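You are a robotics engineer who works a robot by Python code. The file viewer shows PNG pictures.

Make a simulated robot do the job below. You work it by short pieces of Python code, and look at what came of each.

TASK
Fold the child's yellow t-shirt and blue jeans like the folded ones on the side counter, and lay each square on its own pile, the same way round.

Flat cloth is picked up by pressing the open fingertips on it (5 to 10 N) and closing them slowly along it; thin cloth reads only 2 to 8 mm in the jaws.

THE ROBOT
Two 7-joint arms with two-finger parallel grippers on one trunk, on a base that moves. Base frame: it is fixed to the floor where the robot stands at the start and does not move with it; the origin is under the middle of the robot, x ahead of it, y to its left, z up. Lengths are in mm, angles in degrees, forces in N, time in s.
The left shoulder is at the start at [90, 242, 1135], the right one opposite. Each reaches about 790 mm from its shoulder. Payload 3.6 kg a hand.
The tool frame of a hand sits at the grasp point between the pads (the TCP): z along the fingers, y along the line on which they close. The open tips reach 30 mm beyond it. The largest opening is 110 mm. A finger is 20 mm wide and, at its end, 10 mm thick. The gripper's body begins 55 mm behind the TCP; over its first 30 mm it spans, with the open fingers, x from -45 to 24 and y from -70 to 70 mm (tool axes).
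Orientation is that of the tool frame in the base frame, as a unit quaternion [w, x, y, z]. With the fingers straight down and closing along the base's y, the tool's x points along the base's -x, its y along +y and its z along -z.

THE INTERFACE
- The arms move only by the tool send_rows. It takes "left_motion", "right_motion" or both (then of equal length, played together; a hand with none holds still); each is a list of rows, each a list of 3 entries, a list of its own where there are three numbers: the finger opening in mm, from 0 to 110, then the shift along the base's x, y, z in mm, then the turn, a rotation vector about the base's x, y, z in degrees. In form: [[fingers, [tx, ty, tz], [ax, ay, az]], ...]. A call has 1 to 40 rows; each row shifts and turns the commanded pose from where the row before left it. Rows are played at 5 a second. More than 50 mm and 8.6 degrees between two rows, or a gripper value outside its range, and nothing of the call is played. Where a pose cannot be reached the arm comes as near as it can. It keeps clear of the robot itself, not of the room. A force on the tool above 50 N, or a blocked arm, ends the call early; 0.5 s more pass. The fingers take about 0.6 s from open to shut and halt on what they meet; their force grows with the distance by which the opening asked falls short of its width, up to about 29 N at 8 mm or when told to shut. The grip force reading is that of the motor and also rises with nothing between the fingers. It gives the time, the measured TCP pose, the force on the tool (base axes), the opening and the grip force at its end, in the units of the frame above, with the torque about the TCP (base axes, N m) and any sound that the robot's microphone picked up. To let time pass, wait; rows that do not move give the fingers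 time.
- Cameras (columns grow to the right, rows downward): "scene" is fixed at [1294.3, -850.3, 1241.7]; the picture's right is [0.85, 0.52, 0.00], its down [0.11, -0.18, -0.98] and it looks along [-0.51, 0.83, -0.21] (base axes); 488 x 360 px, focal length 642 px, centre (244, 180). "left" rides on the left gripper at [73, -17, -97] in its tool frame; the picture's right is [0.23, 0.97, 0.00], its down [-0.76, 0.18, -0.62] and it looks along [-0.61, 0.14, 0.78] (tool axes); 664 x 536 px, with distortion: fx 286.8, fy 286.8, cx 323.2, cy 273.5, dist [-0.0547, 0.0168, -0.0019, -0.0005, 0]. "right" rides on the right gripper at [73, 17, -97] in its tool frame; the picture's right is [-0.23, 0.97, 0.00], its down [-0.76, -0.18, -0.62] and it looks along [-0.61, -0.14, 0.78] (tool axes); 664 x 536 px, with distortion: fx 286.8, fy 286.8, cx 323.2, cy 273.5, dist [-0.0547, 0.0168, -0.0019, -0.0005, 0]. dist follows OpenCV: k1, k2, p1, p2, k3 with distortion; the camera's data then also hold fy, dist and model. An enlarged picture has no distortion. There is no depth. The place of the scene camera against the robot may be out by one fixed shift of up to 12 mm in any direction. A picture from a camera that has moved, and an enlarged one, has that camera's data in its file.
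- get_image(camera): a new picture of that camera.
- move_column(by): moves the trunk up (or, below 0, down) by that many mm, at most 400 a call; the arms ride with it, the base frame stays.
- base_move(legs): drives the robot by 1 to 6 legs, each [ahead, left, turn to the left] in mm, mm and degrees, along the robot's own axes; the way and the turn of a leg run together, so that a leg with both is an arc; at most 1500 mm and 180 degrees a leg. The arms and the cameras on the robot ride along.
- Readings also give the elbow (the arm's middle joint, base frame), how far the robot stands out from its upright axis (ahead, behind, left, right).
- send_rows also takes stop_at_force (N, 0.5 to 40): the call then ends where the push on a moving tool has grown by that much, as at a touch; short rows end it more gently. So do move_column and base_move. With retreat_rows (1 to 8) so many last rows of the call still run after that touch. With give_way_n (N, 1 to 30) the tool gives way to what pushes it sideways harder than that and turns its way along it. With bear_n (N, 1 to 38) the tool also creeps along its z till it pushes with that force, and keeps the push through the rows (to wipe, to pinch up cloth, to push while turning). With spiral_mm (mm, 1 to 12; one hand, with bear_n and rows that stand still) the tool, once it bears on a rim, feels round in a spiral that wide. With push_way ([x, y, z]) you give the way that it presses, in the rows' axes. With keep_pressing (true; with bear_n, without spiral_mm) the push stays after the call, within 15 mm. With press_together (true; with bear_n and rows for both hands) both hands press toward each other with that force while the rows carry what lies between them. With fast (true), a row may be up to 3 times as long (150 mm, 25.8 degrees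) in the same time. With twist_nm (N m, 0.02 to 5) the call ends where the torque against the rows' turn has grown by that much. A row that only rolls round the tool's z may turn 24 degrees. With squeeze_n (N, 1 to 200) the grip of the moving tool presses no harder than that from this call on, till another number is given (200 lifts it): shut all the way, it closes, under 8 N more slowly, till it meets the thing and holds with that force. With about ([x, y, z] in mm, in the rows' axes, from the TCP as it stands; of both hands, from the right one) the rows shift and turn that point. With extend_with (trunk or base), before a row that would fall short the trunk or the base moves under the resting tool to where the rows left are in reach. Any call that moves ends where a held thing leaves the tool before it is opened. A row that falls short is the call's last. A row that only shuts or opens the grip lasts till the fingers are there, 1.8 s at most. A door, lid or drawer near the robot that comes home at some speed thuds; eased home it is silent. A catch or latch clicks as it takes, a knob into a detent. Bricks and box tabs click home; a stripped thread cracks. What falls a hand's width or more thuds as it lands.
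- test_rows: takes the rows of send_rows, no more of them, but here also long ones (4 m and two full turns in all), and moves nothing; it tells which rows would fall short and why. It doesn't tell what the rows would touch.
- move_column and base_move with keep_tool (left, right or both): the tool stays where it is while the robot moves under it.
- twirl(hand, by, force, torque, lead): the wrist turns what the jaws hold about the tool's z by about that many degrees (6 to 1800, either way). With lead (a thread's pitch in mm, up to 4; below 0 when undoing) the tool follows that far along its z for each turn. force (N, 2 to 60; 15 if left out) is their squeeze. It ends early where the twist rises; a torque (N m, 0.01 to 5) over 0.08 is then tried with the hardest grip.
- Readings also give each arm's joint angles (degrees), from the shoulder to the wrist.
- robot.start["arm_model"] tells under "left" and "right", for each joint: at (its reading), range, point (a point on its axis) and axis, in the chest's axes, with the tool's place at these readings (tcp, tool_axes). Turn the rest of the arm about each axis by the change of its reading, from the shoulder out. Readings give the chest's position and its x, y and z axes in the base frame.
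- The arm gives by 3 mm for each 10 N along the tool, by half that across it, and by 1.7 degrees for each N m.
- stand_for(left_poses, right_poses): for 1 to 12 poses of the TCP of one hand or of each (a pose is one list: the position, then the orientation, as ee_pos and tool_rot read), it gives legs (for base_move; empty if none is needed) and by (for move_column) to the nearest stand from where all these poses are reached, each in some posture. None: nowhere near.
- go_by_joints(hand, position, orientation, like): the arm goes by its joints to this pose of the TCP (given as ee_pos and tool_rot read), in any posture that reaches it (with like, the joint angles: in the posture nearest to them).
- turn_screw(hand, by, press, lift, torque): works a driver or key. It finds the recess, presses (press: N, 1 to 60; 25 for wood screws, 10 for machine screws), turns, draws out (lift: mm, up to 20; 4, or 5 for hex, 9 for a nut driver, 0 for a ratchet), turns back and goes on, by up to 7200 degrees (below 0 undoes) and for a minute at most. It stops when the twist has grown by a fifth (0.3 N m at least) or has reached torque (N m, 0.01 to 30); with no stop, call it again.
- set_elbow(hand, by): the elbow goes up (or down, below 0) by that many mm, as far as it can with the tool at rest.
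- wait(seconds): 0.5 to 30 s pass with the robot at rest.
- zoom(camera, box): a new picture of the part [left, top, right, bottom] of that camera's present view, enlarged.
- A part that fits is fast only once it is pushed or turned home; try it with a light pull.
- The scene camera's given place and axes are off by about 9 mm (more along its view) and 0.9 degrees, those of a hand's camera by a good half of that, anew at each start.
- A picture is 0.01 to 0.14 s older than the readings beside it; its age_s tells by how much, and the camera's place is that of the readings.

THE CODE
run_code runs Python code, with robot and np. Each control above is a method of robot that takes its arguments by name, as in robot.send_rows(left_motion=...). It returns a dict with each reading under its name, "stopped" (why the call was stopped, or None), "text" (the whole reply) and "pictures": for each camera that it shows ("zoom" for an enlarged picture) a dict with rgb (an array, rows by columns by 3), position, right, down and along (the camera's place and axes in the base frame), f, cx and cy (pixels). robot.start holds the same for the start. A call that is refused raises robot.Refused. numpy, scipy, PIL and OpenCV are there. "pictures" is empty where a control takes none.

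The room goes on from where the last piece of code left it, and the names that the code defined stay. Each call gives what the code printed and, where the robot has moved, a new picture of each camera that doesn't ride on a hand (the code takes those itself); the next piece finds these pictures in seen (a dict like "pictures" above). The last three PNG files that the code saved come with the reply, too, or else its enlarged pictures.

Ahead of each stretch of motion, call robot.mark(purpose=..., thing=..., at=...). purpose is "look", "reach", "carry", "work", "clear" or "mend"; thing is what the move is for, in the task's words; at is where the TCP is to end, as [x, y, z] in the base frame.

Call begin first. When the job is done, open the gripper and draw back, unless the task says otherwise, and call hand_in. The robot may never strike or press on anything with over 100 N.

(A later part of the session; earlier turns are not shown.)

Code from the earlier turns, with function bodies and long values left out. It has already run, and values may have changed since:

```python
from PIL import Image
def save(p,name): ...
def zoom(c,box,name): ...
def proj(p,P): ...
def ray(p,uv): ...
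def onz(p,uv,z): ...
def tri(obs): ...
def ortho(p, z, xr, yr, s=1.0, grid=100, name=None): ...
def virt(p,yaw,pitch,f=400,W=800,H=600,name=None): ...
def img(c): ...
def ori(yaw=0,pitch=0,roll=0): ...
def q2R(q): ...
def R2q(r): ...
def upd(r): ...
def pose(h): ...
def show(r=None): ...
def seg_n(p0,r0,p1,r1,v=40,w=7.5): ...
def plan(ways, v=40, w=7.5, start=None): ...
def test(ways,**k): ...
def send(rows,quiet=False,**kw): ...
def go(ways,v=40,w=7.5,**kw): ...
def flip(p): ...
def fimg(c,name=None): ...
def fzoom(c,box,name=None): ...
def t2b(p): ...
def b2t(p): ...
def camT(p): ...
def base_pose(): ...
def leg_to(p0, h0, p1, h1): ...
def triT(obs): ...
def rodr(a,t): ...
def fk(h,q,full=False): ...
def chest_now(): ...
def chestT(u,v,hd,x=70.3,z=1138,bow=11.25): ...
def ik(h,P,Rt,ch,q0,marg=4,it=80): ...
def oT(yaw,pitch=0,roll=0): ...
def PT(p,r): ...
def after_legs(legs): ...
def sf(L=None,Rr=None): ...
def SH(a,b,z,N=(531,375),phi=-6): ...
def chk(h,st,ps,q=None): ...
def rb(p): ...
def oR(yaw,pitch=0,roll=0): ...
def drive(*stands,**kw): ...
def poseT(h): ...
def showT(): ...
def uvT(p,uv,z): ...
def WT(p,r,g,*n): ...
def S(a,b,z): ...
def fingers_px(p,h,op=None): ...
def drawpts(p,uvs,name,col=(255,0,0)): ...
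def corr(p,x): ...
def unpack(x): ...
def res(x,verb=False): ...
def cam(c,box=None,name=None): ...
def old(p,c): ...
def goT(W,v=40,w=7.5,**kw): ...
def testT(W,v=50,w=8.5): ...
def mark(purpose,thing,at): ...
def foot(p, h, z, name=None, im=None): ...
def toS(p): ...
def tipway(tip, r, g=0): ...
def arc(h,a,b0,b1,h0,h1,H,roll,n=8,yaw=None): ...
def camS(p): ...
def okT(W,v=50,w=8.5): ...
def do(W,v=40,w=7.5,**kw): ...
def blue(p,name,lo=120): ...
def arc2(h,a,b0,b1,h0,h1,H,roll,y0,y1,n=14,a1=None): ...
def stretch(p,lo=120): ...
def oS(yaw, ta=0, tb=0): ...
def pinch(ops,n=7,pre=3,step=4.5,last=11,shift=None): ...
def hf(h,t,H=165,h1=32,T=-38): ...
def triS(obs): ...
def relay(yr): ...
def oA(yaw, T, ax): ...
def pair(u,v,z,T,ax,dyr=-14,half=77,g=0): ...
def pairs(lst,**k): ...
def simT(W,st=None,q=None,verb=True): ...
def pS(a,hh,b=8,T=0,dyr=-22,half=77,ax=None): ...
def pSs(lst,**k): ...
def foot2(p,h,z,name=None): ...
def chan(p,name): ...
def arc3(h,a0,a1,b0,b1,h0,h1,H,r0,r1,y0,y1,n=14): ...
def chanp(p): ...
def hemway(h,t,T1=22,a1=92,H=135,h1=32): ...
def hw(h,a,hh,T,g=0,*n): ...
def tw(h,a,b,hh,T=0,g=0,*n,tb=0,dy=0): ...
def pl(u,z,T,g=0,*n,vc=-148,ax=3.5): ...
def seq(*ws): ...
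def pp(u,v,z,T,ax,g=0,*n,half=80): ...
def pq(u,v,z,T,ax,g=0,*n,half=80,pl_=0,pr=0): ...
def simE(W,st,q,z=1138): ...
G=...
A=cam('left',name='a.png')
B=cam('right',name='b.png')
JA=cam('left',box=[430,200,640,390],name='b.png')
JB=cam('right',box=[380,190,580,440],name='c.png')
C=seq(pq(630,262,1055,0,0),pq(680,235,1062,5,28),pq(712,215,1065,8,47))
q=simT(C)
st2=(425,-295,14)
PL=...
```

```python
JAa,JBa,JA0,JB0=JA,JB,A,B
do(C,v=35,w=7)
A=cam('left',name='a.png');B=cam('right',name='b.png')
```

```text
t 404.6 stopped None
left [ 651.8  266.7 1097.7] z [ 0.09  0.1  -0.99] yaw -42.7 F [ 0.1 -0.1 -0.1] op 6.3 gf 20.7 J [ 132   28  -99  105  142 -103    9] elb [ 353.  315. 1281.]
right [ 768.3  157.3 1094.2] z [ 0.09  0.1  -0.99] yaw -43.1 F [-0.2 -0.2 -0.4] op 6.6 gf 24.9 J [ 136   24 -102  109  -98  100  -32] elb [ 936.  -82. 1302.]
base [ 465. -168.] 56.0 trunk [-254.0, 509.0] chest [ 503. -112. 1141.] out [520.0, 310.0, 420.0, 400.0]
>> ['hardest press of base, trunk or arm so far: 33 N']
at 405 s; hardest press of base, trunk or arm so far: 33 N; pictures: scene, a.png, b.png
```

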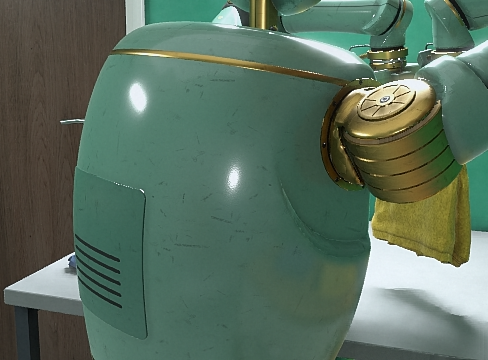

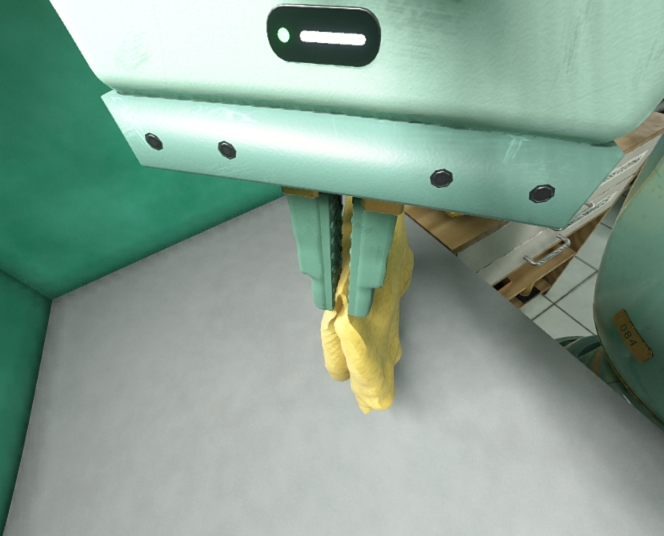

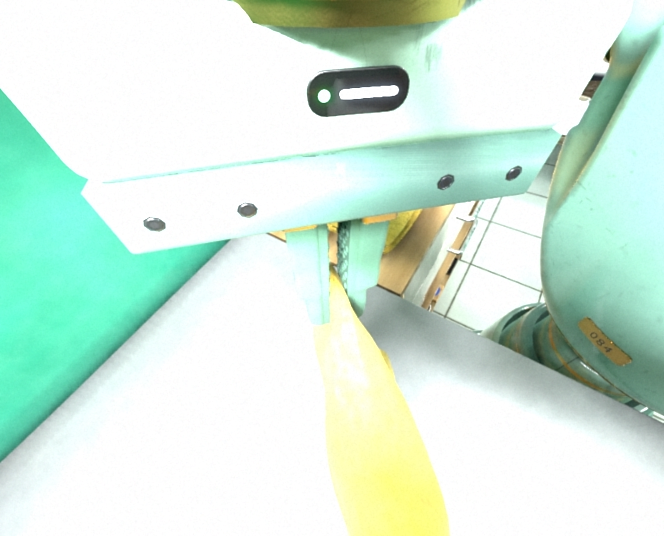

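```python
r=upd(robot.set_elbow(hand='right',by=-45))
drive(st2)
A=cam('left',name='a.png');B=cam('right',name='b.png')
```

```text
t 409.4 stopped None
left [ 855.3  -94.4 1097.9] z [ 0.13  0.02 -0.99] yaw -83.9 F [-0.1 -0.2  0.3] op 6.3 gf 20.1 J [ 132   28  -99  105  142 -103    9] elb [ 663.  139. 1281.]
right [ 870.6 -253.3 1094.5] z [ 0.13  0.01 -0.99] yaw -84.2 F [-0.3  0.1 -0.2] op 6.6 gf 24.0 J [ 125   25  -90  108 -111  114  -35] elb [ 860. -543. 1259.]
base [ 428. -297.] 14.6 trunk [-255.0, 508.0] chest [ 493. -279. 1142.] out [520.0, 320.0, 420.0, 400.0]
>> ['hardest press of base, trunk or arm so far: 33 N']
at 410 s; hardest press of base, trunk or arm so far: 33 N; pictures: scene, a.png, b.png
```

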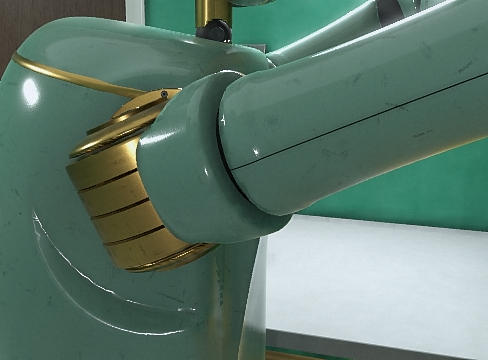

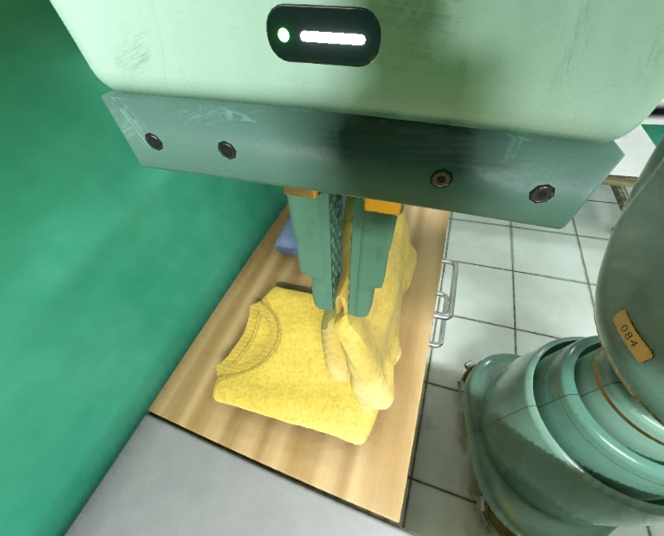

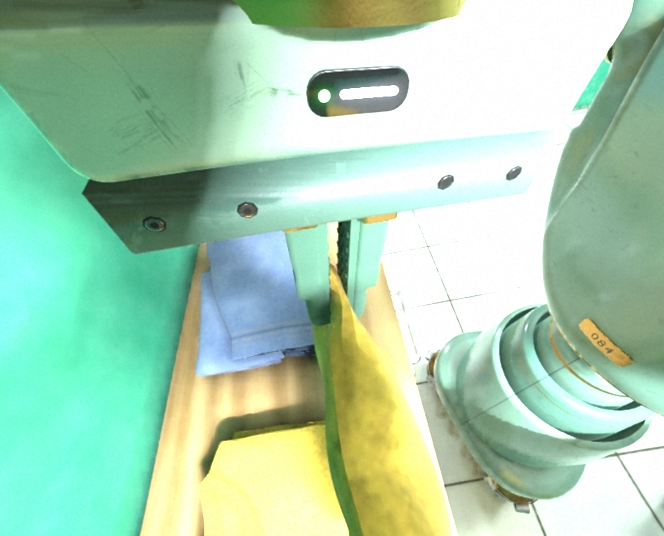

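```python
A1,B1=A,B
ortho(A,825,(780,1180),(-330,40),s=2,grid=50,name='a.png');ortho(B,825,(780,1180),(-330,40),s=2,grid=50,name='b.png')
A2=cam('left',box=[200,260,440,460],name='c.png')
print(A['position'],B['position'])
print('shR',tri([(A,(274,286)),(B,(222,442))]),'neckR',tri([(A,(250,305)),(B,(201,484))]))
for uv in [(150,412),(402,523)]: print(onz(A,np.array(uv,float),797))
```

```text
[ 819.97716627  -21.7613396  1193.73955579] [ 862.04960891 -176.42461636 1199.63709276]
shR (array([1063.2, -232.6,  803.6]), [2.5, 2.5]) neckR (array([1091.1, -191.7,  793.8]), [3.4, 3.4])
[1146.03261121    2.90045414  797.        ]
[796.7077404   -2.20579823 797.        ]
at 410 s; hardest press of base, trunk or arm so far: 33 N; pictures: a.png, b.png, c.png
```

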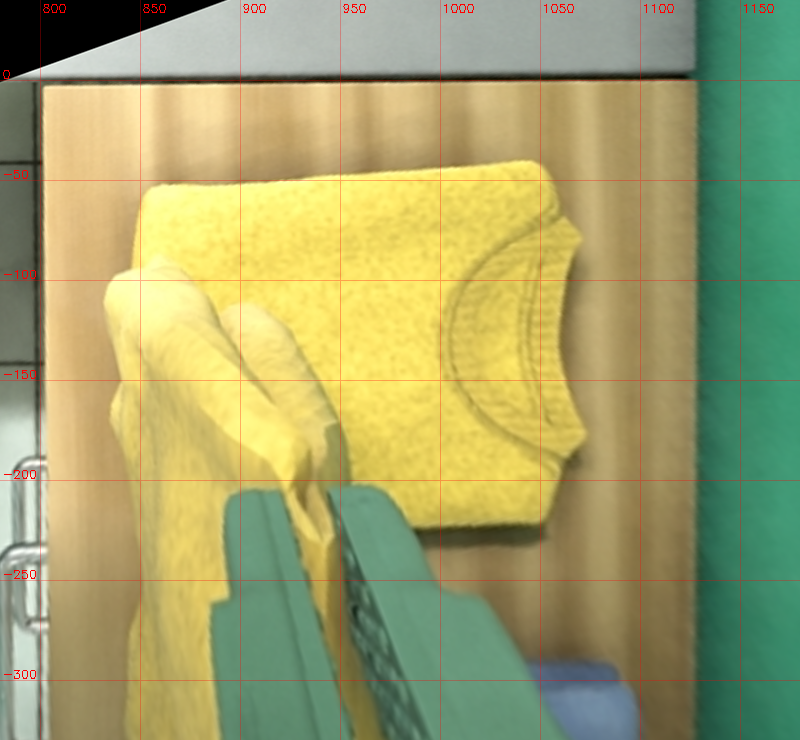

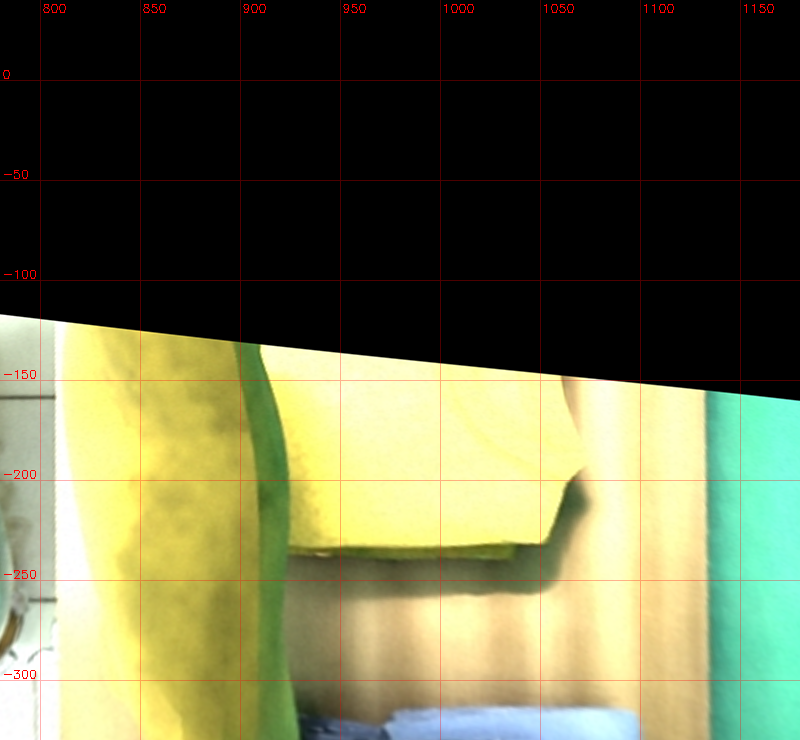

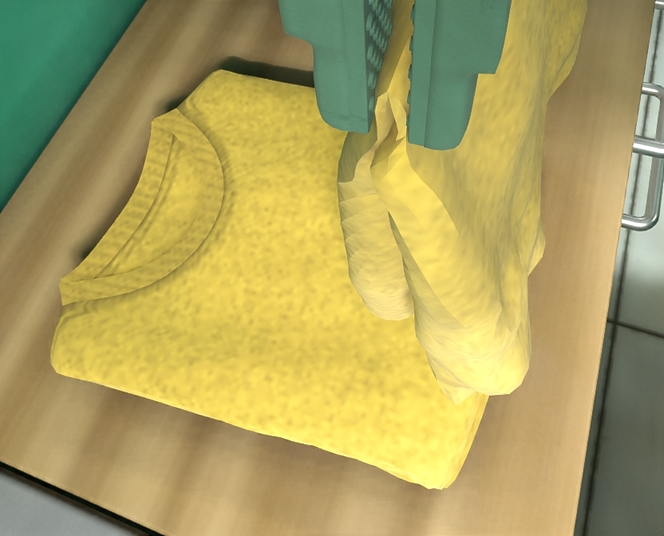

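```python
PL=seq(pq(1045,-138,1040,22,2.5),pq(1040,-138,1005,28,2.5),pq(1010,-139,980,34,2.5),pq(970,-141,945,40,2.5),pq(935,-142,905,45,2.5),pq(905,-143,868,48,2.5),pq(882,-144,843,50,2.5),pq(830,-146,846,48,2.5))
simT(PL);print(okT(PL))
do({h:PL[h][:1] for h in PL},v=35)
A=cam('left',name='a.png');B=cam('right',name='b.png')
```

```text
left [1030.  -59. 1071.] err 0.0 [115.  18. -92.  72. 116. -95. -18.] elb [ 721.   99. 1211.]
left [1022.  -59. 1034.] err 0.1 [112.  22. -94.  83. 104. -87. -13.] elb [ 712.  124. 1192.]
left [ 990.  -60. 1008.] err 0.3 [110.  29. -97.  99.  91. -82.  -3.] elb [ 693.  153. 1180.]
left [947. -62. 971.] err 0.0 [ 107.   34. -101.  114.   75.  -81.   11.] elb [ 675.  176. 1161.]
left [910. -63. 929.] err 0.2 [ 101.   38. -105.  124.   59.  -83.   22.] elb [ 663.  189. 1130.]
left [879. -64. 891.] err 0.1 [  94.   39. -109.  129.   47.  -87.   30.] elb [ 653.  195. 1099.]
left [856. -65. 865.] err 0.0 [  89.   40. -111.  131.   38.  -91.   35.] elb [ 645.  197. 1075.]
left [804. -67. 869.] err 2.8 [  86.   43. -112.  140.   41. -100.   39.] elb [ 631.  205. 1066.]
right [1037. -218. 1068.] err 0.1 [ 120.   17.  -99.   80. -124.  101.  -46.] elb [ 871. -495. 1235.]
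right [1029. -219. 1031.] err 0.1 [ 117.   19. -101.   89. -132.   97.  -36.] elb [ 876. -504. 1218.]
right [ 997. -220. 1005.] err 0.2 [ 117.   20. -105.  101. -141.   97.  -22.] elb [ 877. -509. 1214.]
right [ 954. -222.  968.] err 0.0 [ 116.   17. -110.  112. -152.  100.   -8.] elb [ 879. -498. 1206.]
right [ 917. -223.  926.] err 0.0 [ 116.   10. -120.  118. -160.  102.    7.] elb [ 875. -461. 1207.]
right [ 886. -224.  888.] err 0.3 [ 119.   -1. -131.  120. -160.   99.   25.] elb [ 858. -404. 1217.]
right [ 863. -225.  862.] err 0.0 [ 119.  -10. -137.  121. -160.   98.   36.] elb [ 838. -360. 1214.]
right [ 811. -227.  866.] err 0.0 [ 119.  -15. -133.  126. -157.  104.   39.] elb [ 826. -339. 1213.]
True
t 411.7 stopped None
left [1030.   -58.  1070.7] z [ 0.37  0.01 -0.93] yaw -87.6 F [-0.7 -0.3 -0.2] op 6.3 gf 20.6 J [115  18 -93  72 117 -96 -19] elb [ 721.   99. 1212.]
right [1037.6 -217.9 1068. ] z [ 0.37  0.01 -0.93] yaw -87.3 F [-0.4 -0.1 -0.5] op 6.6 gf 24.4 J [ 121   16 -100   79 -122  101  -47] elb [ 869. -493. 1238.]
base [ 428. -297.] 14.6 trunk [-255.0, 508.0] chest [ 493. -279. 1142.] out [680.0, 320.0, 370.0, 370.0]
>> ['hardest press of base, trunk or arm so far: 33 N']
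at 412 s; hardest press of base, trunk or arm so far: 33 N; pictures: scene, a.png, b.png
```

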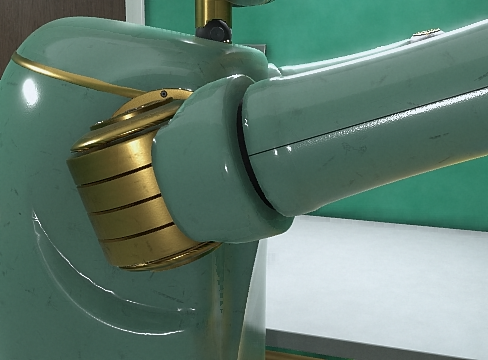

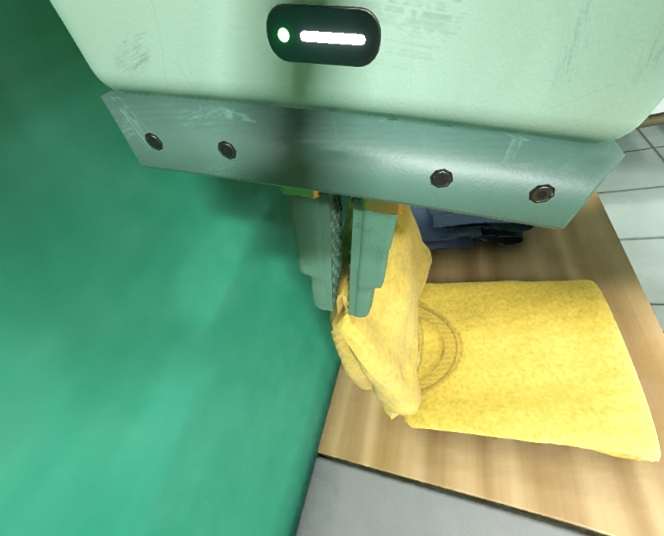

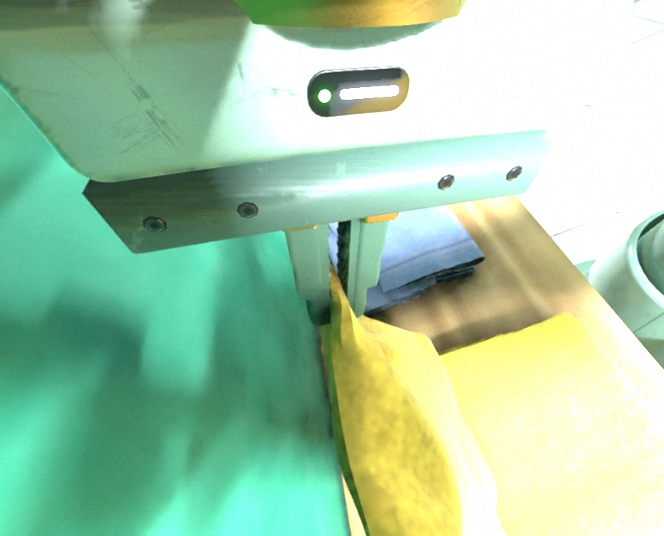

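```python
A2=cam('left',box=[310,270,490,450],name='c.png')
print('foldL',tri([(A1,(361,444)),(A,(658,459))]))
print('shL',tri([(A1,(217,401)),(A,(410,426))]))
print('corner',tri([(A1,(150,412)),(A,(319,455))]))
print('collar bottom',tri([(A1,(279,333)),(A,(462,347))]))
ortho(A,820,(780,1180),(-330,40),s=2,grid=50,name='a.png');ortho(B,820,(780,1180),(-330,40),s=2,grid=50,name='b.png')
for z in (850,865,880): print(z,onz(A,np.array([392.,418]),z),onz(A,np.array([415.,410]),z),onz(A,np.array([365.,390]),z))
```

```text
foldL (array([854.3, -54.4, 831.2]), [0.7, 0.7])
shL (array([1043.5,  -41. ,  823.8]), [0.9, 0.9])
corner (array([1152.3,    4.2,  789. ]), [0.8, 0.8])
collar bottom (array([ 997.1, -136.8,  836.5]), [7.7, 7.7])
850 [1056.80437617  -41.01444353  850.        ] [1035.67663301  -52.37288833  850.        ] [1090.2140125  -62.6807233  850.       ]
865 [1052.9221839   -38.23337021  865.        ] [1032.82601665  -49.0372315   865.        ] [1084.70057284  -58.84177968  865.        ]
880 [1049.03999164  -35.4522969   880.        ] [1029.97540029  -45.70157468  880.        ] [1079.18713319  -55.00283605  880.        ]
at 415 s; hardest press of base, trunk or arm so far: 33 N; pictures: c.png, a.png, b.png
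```

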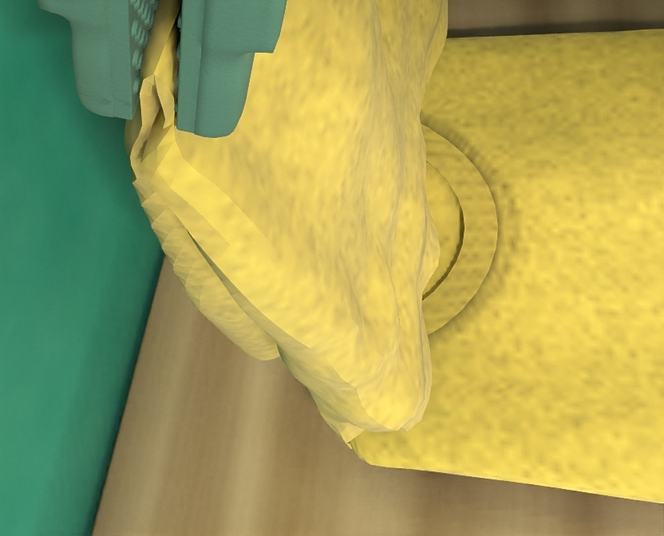

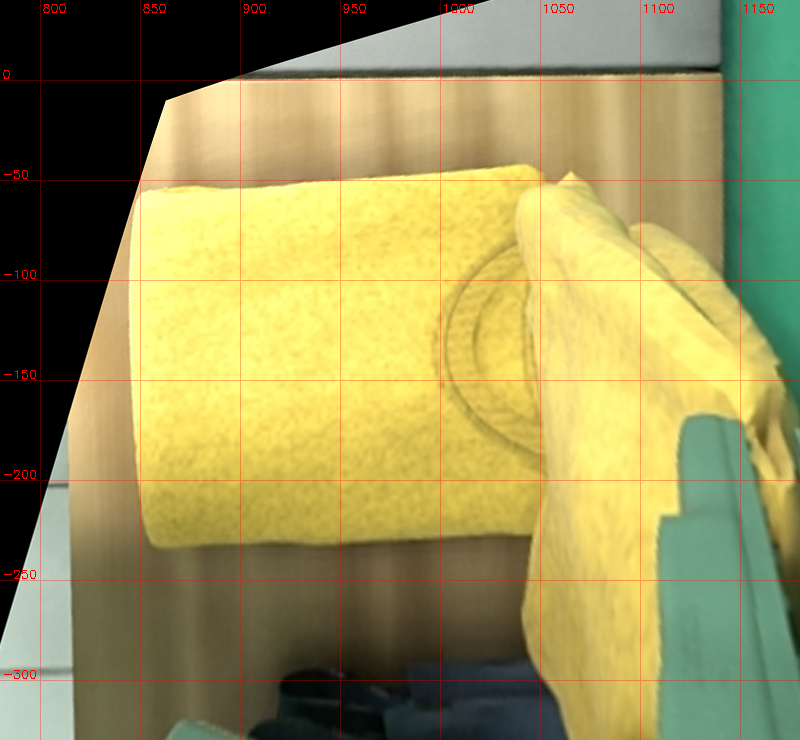

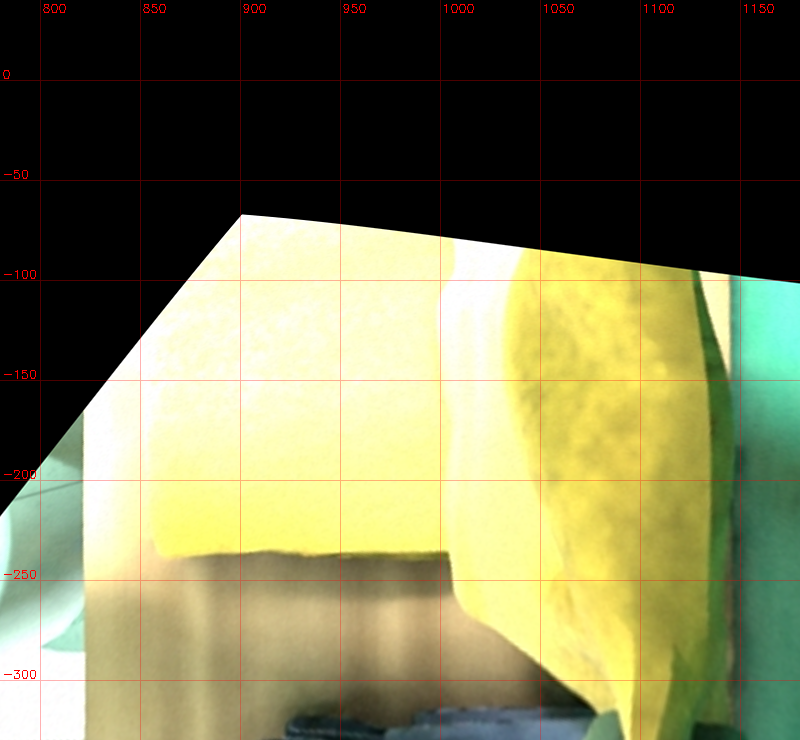

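```python
A3=cam('left',box=[360,190,480,330],name='a.png');B3=cam('right',box=[320,290,540,536],name='b.png')
A4=cam('left',box=[350,340,460,440],name='c.png')
print(A['position'],B['position'])
```

```text
[ 977.29305719   15.94481872 1157.21553801] [1007.59471298 -142.44969227 1169.86121741]
at 416 s; hardest press of base, trunk or arm so far: 33 N; pictures: a.png, b.png, c.png
```

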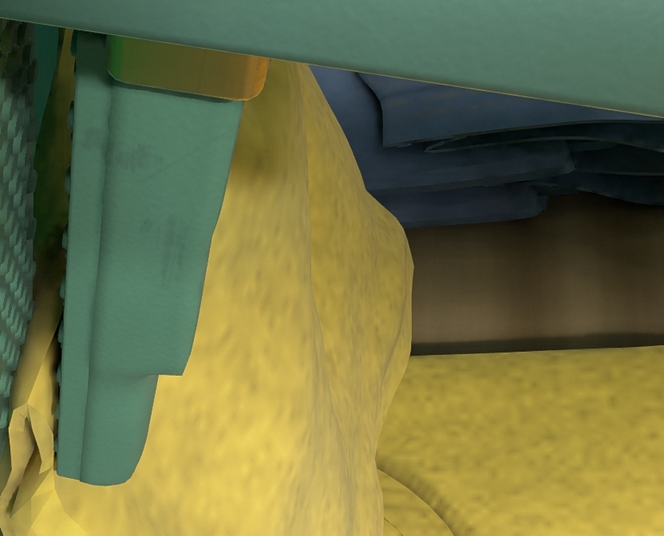

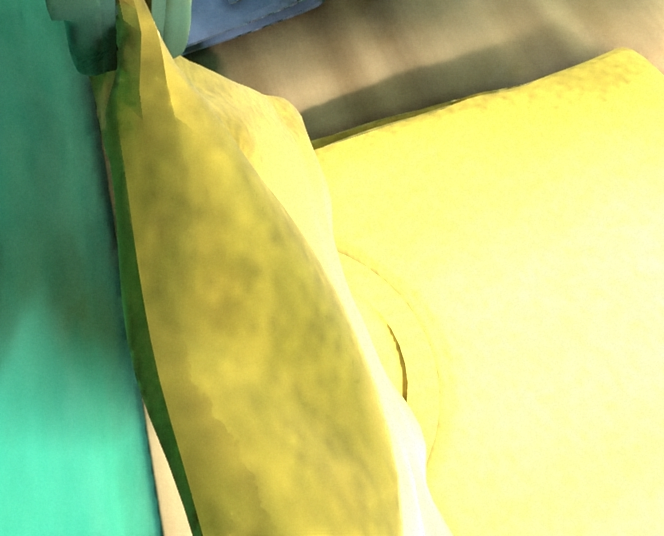

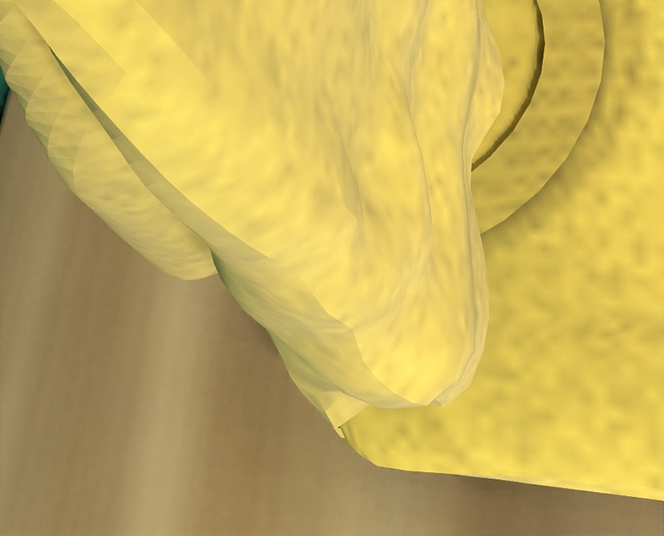

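```python
def py(u,z,T,g=0,*n): return pq(u,-142+(u-880)*0.04,z,T,2.5,g,*n)
PL=seq(py(1072,1034,31,0,3),py(1062,1012,33,0,2),py(1028,999,37,0,2),py(985,974,41,0,3),py(947,937,45,0,3),py(920,897,47,0,2))
simT(PL)
mark('carry',"yellow t-shirt",py(880,845,50)['left'][0])
do(PL,v=30)
A=cam('left',name='a.png');B=cam('right',name='b.png');A2=cam('left',box=[220,250,480,460],name='c.png')
```

```text
left [1053.  -55. 1063.] err 0.0 [113.  19. -92.  75. 103. -86. -19.] elb [ 720.  107. 1199.]
left [1042.  -56. 1040.] err 0.0 [111.  22. -94.  82.  98. -82. -15.] elb [ 714.  122. 1189.]
left [1006.  -57. 1026.] err 0.1 [111.  28. -96.  96.  89. -80.  -5.] elb [ 695.  150. 1186.]
left [ 962.  -59. 1000.] err 0.1 [110.  34. -99. 111.  78. -81.   7.] elb [ 676.  174. 1175.]
left [922. -60. 961.] err 0.2 [ 105.   38. -103.  122.   65.  -83.   19.] elb [ 663.  189. 1151.]
left [895. -61. 920.] err 0.1 [  99.   39. -107.  127.   54.  -86.   26.] elb [ 657.  195. 1122.]
right [1060. -215. 1060.] err 0.0 [ 120.   17. -102.   82. -130.   95.  -40.] elb [ 872. -494. 1231.]
right [1049. -215. 1037.] err 0.0 [ 118.   18. -103.   87. -134.   94.  -34.] elb [ 875. -499. 1222.]
right [1013. -217. 1023.] err 0.1 [ 119.   19. -105.   99. -141.   95.  -23.] elb [ 874. -506. 1224.]
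right [ 969. -219.  997.] err 0.1 [ 119.   18. -109.  110. -149.   99.  -12.] elb [ 875. -500. 1223.]
right [ 929. -220.  958.] err 0.2 [ 117.   13. -114.  118. -159.  104.   -0.] elb [ 876. -477. 1212.]
right [ 902. -221.  917.] err 0.1 [ 119.    5. -124.  120. -160.  102.   15.] elb [ 867. -436. 1218.]
t 419.2 stopped None
left [895.  -60.9 919.6] z [ 0.74  0.03 -0.68] yaw -87.0 F [-1.2 -0.   0.8] op 6.3 gf 19.7 J [  99   39 -106  128   54  -86   27] elb [ 655.  196. 1118.]
right [ 901.6 -221.9  917. ] z [ 0.73  0.04 -0.68] yaw -87.8 F [ 0.4 -0.1  0.1] op 6.3 gf 24.7 J [ 119    6 -124  121 -160  102   15] elb [ 868. -437. 1218.]
base [ 428. -297.] 14.6 trunk [-255.0, 508.0] chest [ 494. -279. 1141.] out [540.0, 320.0, 480.0, 320.0]
>> ['hardest press of base, trunk or arm so far: 33 N']
at 420 s; hardest press of base, trunk or arm so far: 33 N; pictures: scene, a.png, b.png, c.png
```

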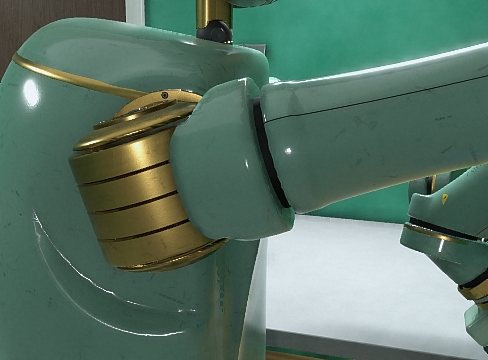

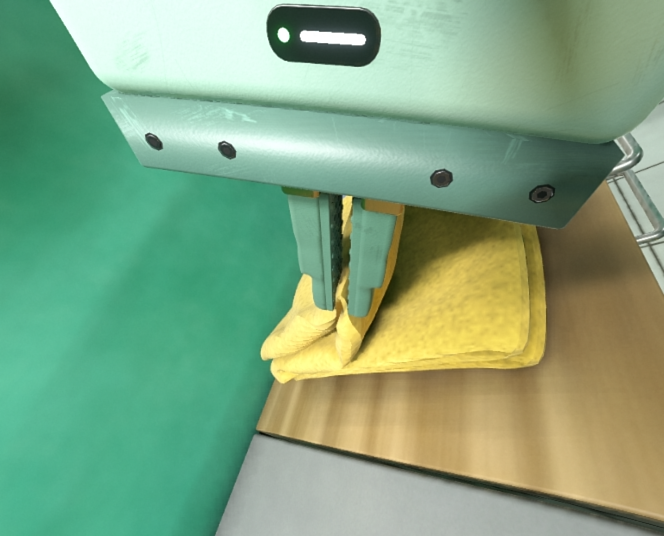

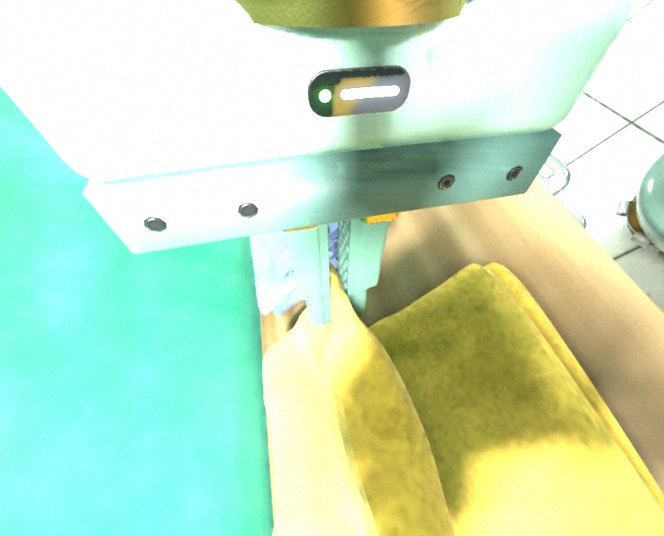

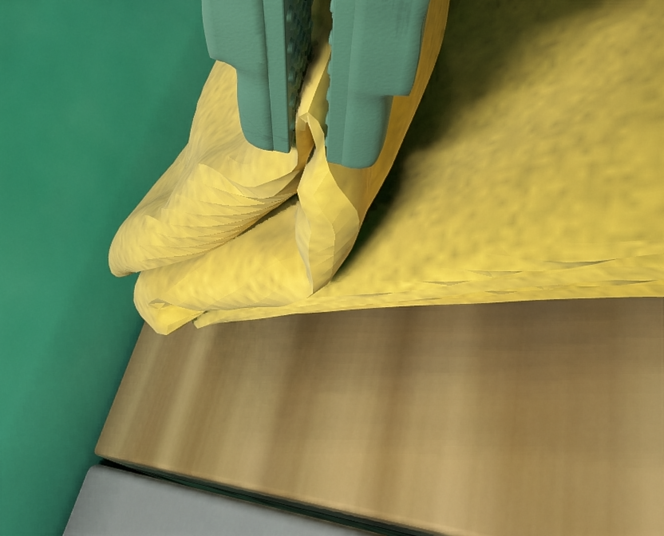

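```python
ortho(A,830,(800,1160),(-300,0),s=2.2,grid=50,name='a.png');ortho(B,830,(800,1160),(-300,0),s=2.2,grid=50,name='b.png')
A2=cam('left',box=[240,290,380,400],name='c.png');print(A['position'],B['position'])
```

```text
[809.6585481   11.25978379 975.64399635] [ 829.8899202  -149.26818945  999.30389111]
at 421 s; hardest press of base, trunk or arm so far: 33 N; pictures: a.png, b.png, c.png
```

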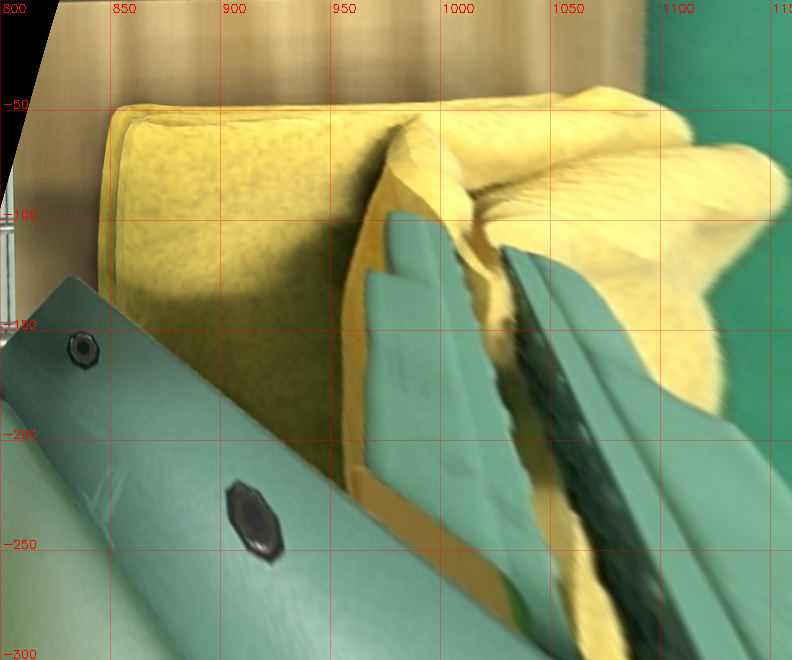

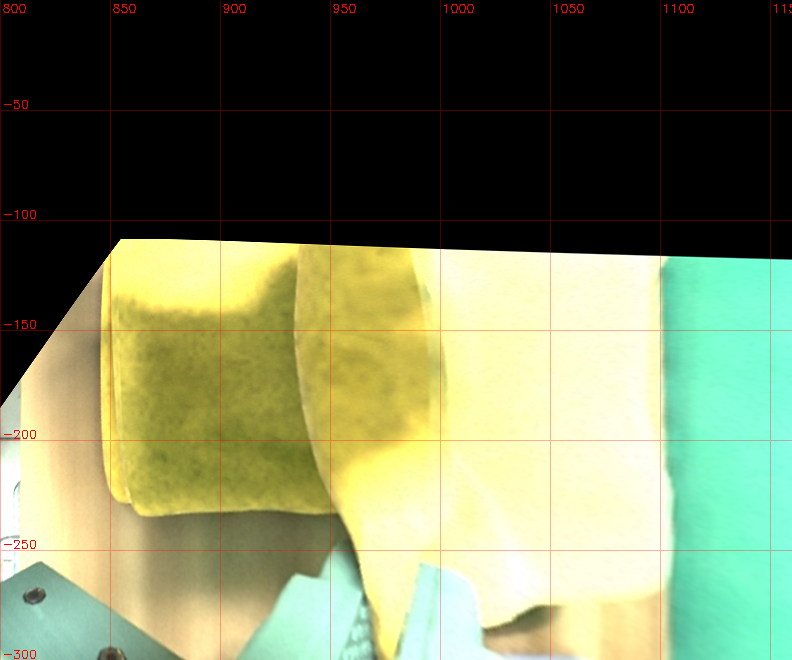

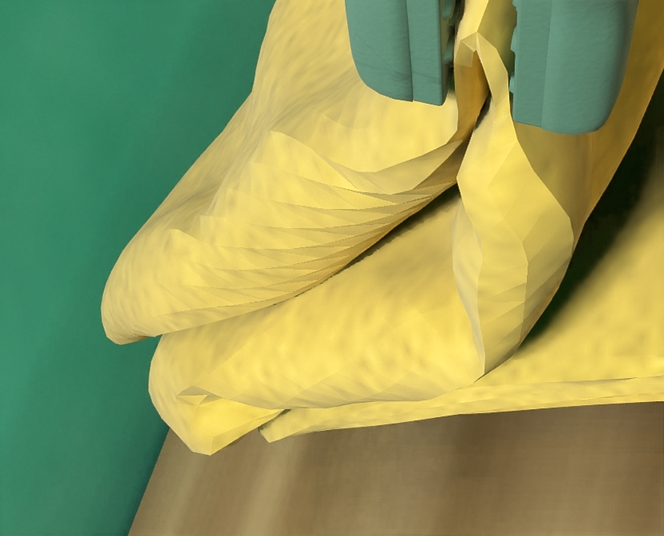

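```python
Ap=A
PL=seq(py(895,880,49,0,2),py(878,862,50,0,2))
do(PL,v=20)
A=cam('left',name='a.png');B=cam('right',name='b.png');A2=cam('left',box=[215,280,365,400],name='c.png');print(A['position'])
```

```text
t 422.1 stopped None
left [850.6 -64.1 885.1] z [ 0.77  0.04 -0.64] yaw -87.8 F [-1.  -0.4  1. ] op 6.3 gf 20.2 J [  91   41 -110  134   42  -94   35] elb [ 643.  200. 1085.]
right [ 858.  -222.5  881.7] z [ 0.77  0.03 -0.64] yaw -87.1 F [0.3 0.  0. ] op 6.3 gf 24.2 J [ 119   -7 -132  123 -162  104   30] elb [ 846. -375. 1215.]
base [ 428. -297.] 14.6 trunk [-255.0, 508.0] chest [ 494. -279. 1142.] out [500.0, 320.0, 500.0, 300.0]
>> ['hardest press of base, trunk or arm so far: 33 N']
[762.97803919   7.97199557 937.92974464]
at 422 s; hardest press of base, trunk or arm so far: 33 N; pictures: scene, a.png, b.png, c.png
```

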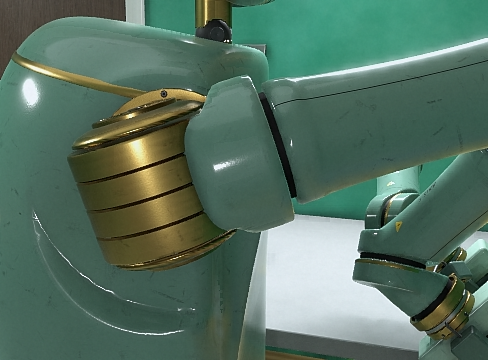

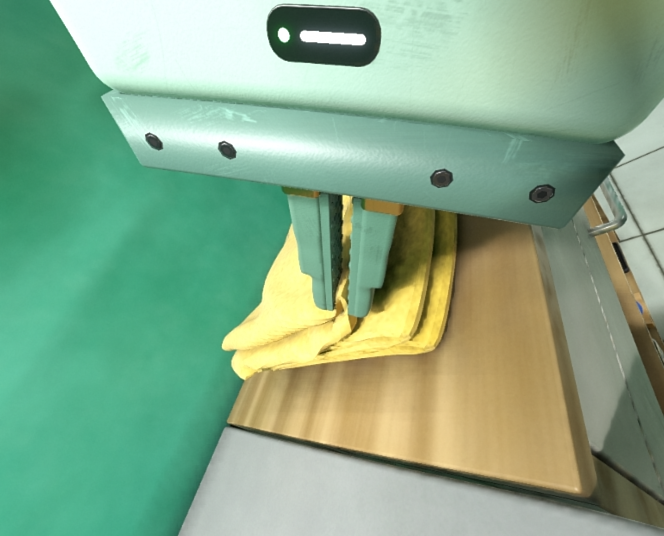

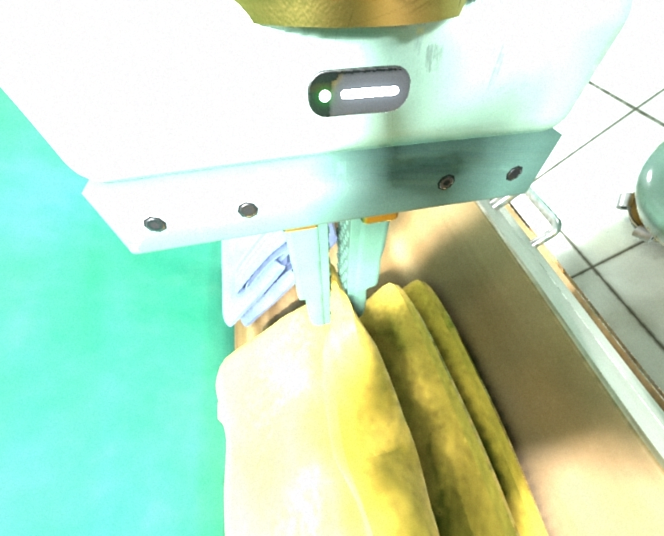

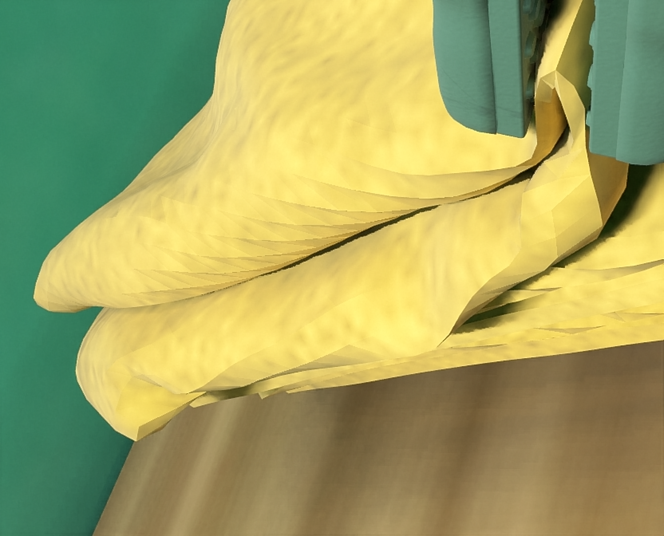

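```python
Ap2,Ap2z=A,A2
PL=seq(py(858,857,48,0,2),py(842,853,46,0,2))
mark('mend',"yellow t-shirt",PL['left'][-1][0])
do(PL,v=20)
A=cam('left',name='a.png');B=cam('right',name='b.png');A2=cam('left',box=[215,280,365,400],name='c.png');print(A['position'])
```

```text
t 423.8 stopped None
left [817.2 -63.7 876.4] z [ 0.72  0.03 -0.69] yaw -87.7 F [-1.  -0.6  1.5] op 6.3 gf 20.2 J [  90   43 -111  139   45  -97   37] elb [ 634.  207. 1079.]
right [ 823.1 -224.5  873.4] z [ 0.73  0.03 -0.69] yaw -87.9 F [ 0.3 -0.1  0.4] op 6.3 gf 23.9 J [ 117   -9 -130  125 -160  107   32] elb [ 843. -365. 1206.]
base [ 428. -297.] 14.6 trunk [-255.0, 508.0] chest [ 493. -279. 1142.] out [470.0, 320.0, 500.0, 300.0]
>> ['hardest press of base, trunk or arm so far: 33 N']
[733.35922026   8.69681844 934.72881455]
at 424 s; hardest press of base, trunk or arm so far: 33 N; pictures: scene, a.png, b.png, c.png
```

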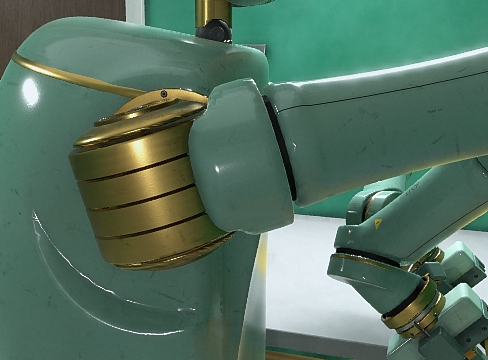

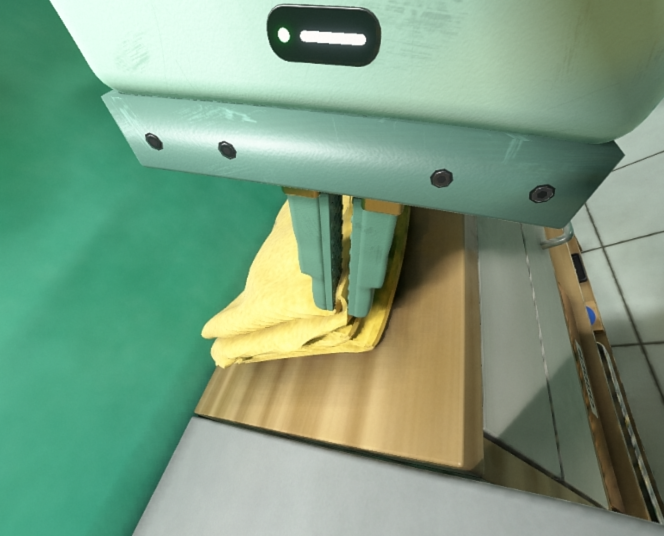

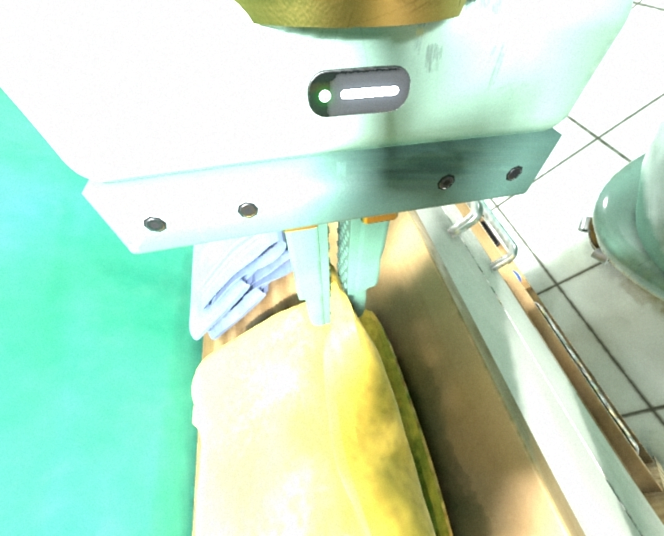

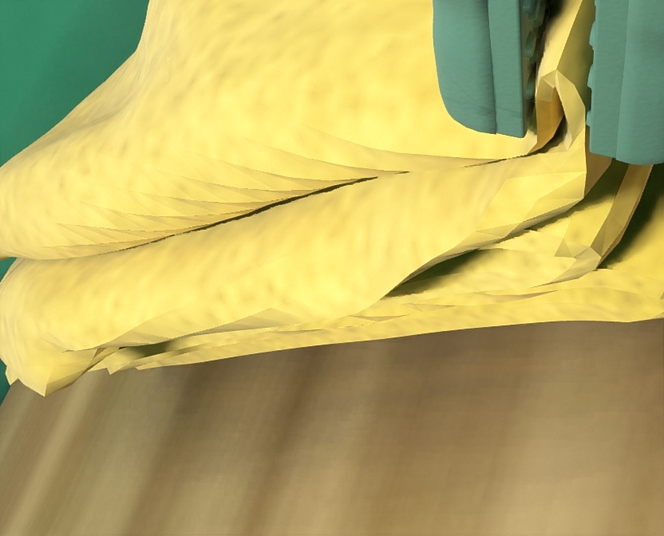

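```python
A2=cam('left',box=[185,305,285,385],name='a.png')
im=A2['rgb'].astype(float);g=im[...,2];g=np.clip((g-40)*2.2,0,255).astype(np.uint8);Image.fromarray(np.rot90(g,-1).copy()).save('b.png')
Image.fromarray(virt(A,10,20,f=1100,W=900,H=600)['rgb'] if isinstance(virt(A,10,20,f=1100,W=900,H=600),dict) else virt(A,10,20,f=1100,W=900,H=600)).save('c.png')
```

```text
at 424 s; hardest press of base, trunk or arm so far: 33 N; pictures: a.png, b.png, c.png
```

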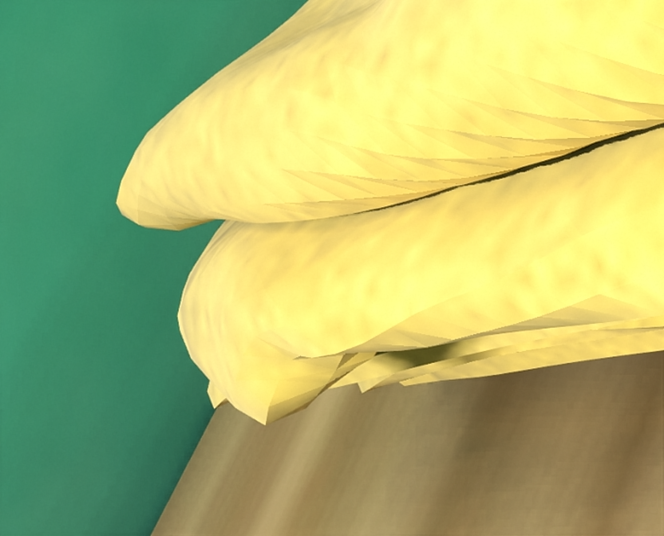

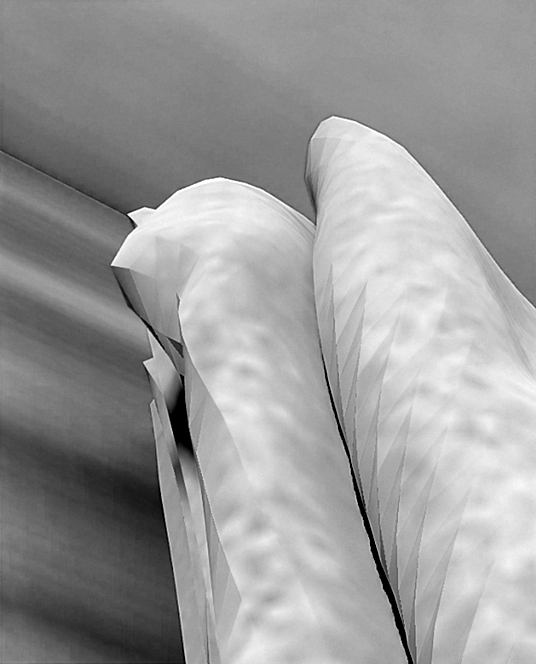

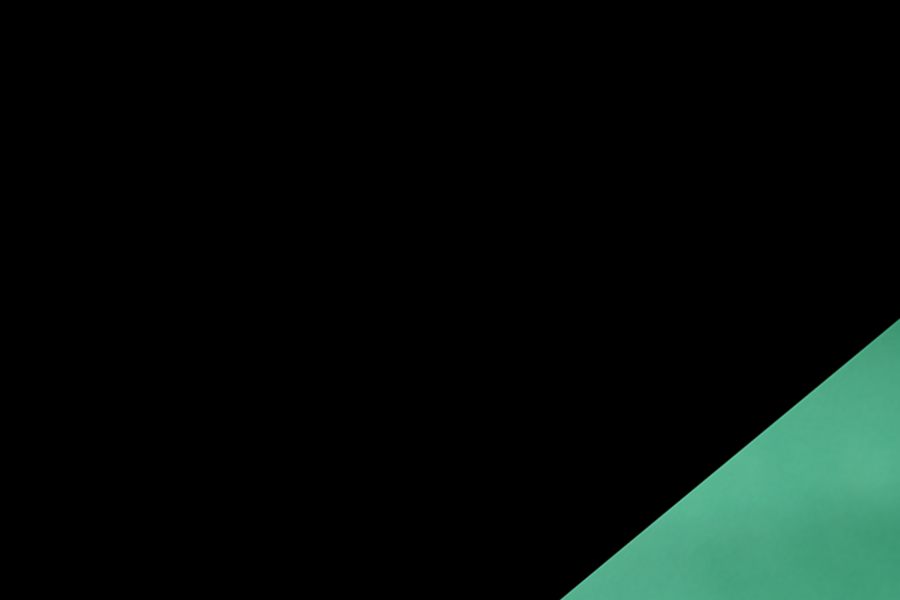

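```python
PL=seq(py(862,860,50,0,2),py(878,856,50,0,2),py(880,846,50,0,2))
mark('carry',"yellow t-shirt",PL['left'][-1][0])
do(PL,v=20)
A=cam('left',name='a.png');B=cam('right',name='b.png');A2=cam('left',box=[190,270,400,410]);Image.fromarray(np.rot90(A2['rgb'],-1).copy()).save('c.png')
```

```text
t 425.6 stopped None
left [852.1 -64.3 873.4] z [ 0.77  0.03 -0.64] yaw -87.3 F [-3.7 -0.3 12.9] op 5.9 gf 19.7 J [  90   41 -111  133   39  -91   35] elb [ 641.  200. 1078.]
right [ 859.1 -223.5  868.3] z [ 0.77  0.04 -0.64] yaw -87.7 F [-2.5 -1.1  9.9] op 6.3 gf 24.6 J [ 117   -7 -134  121 -163  103   31] elb [ 848. -373. 1204.]
base [ 427. -297.] 14.6 trunk [-255.0, 508.0] chest [ 491. -280. 1142.] out [500.0, 320.0, 500.0, 300.0]
>> ['hardest press of base, trunk or arm so far: 33 N']
at 426 s; hardest press of base, trunk or arm so far: 33 N; pictures: scene, a.png, b.png, c.png
```

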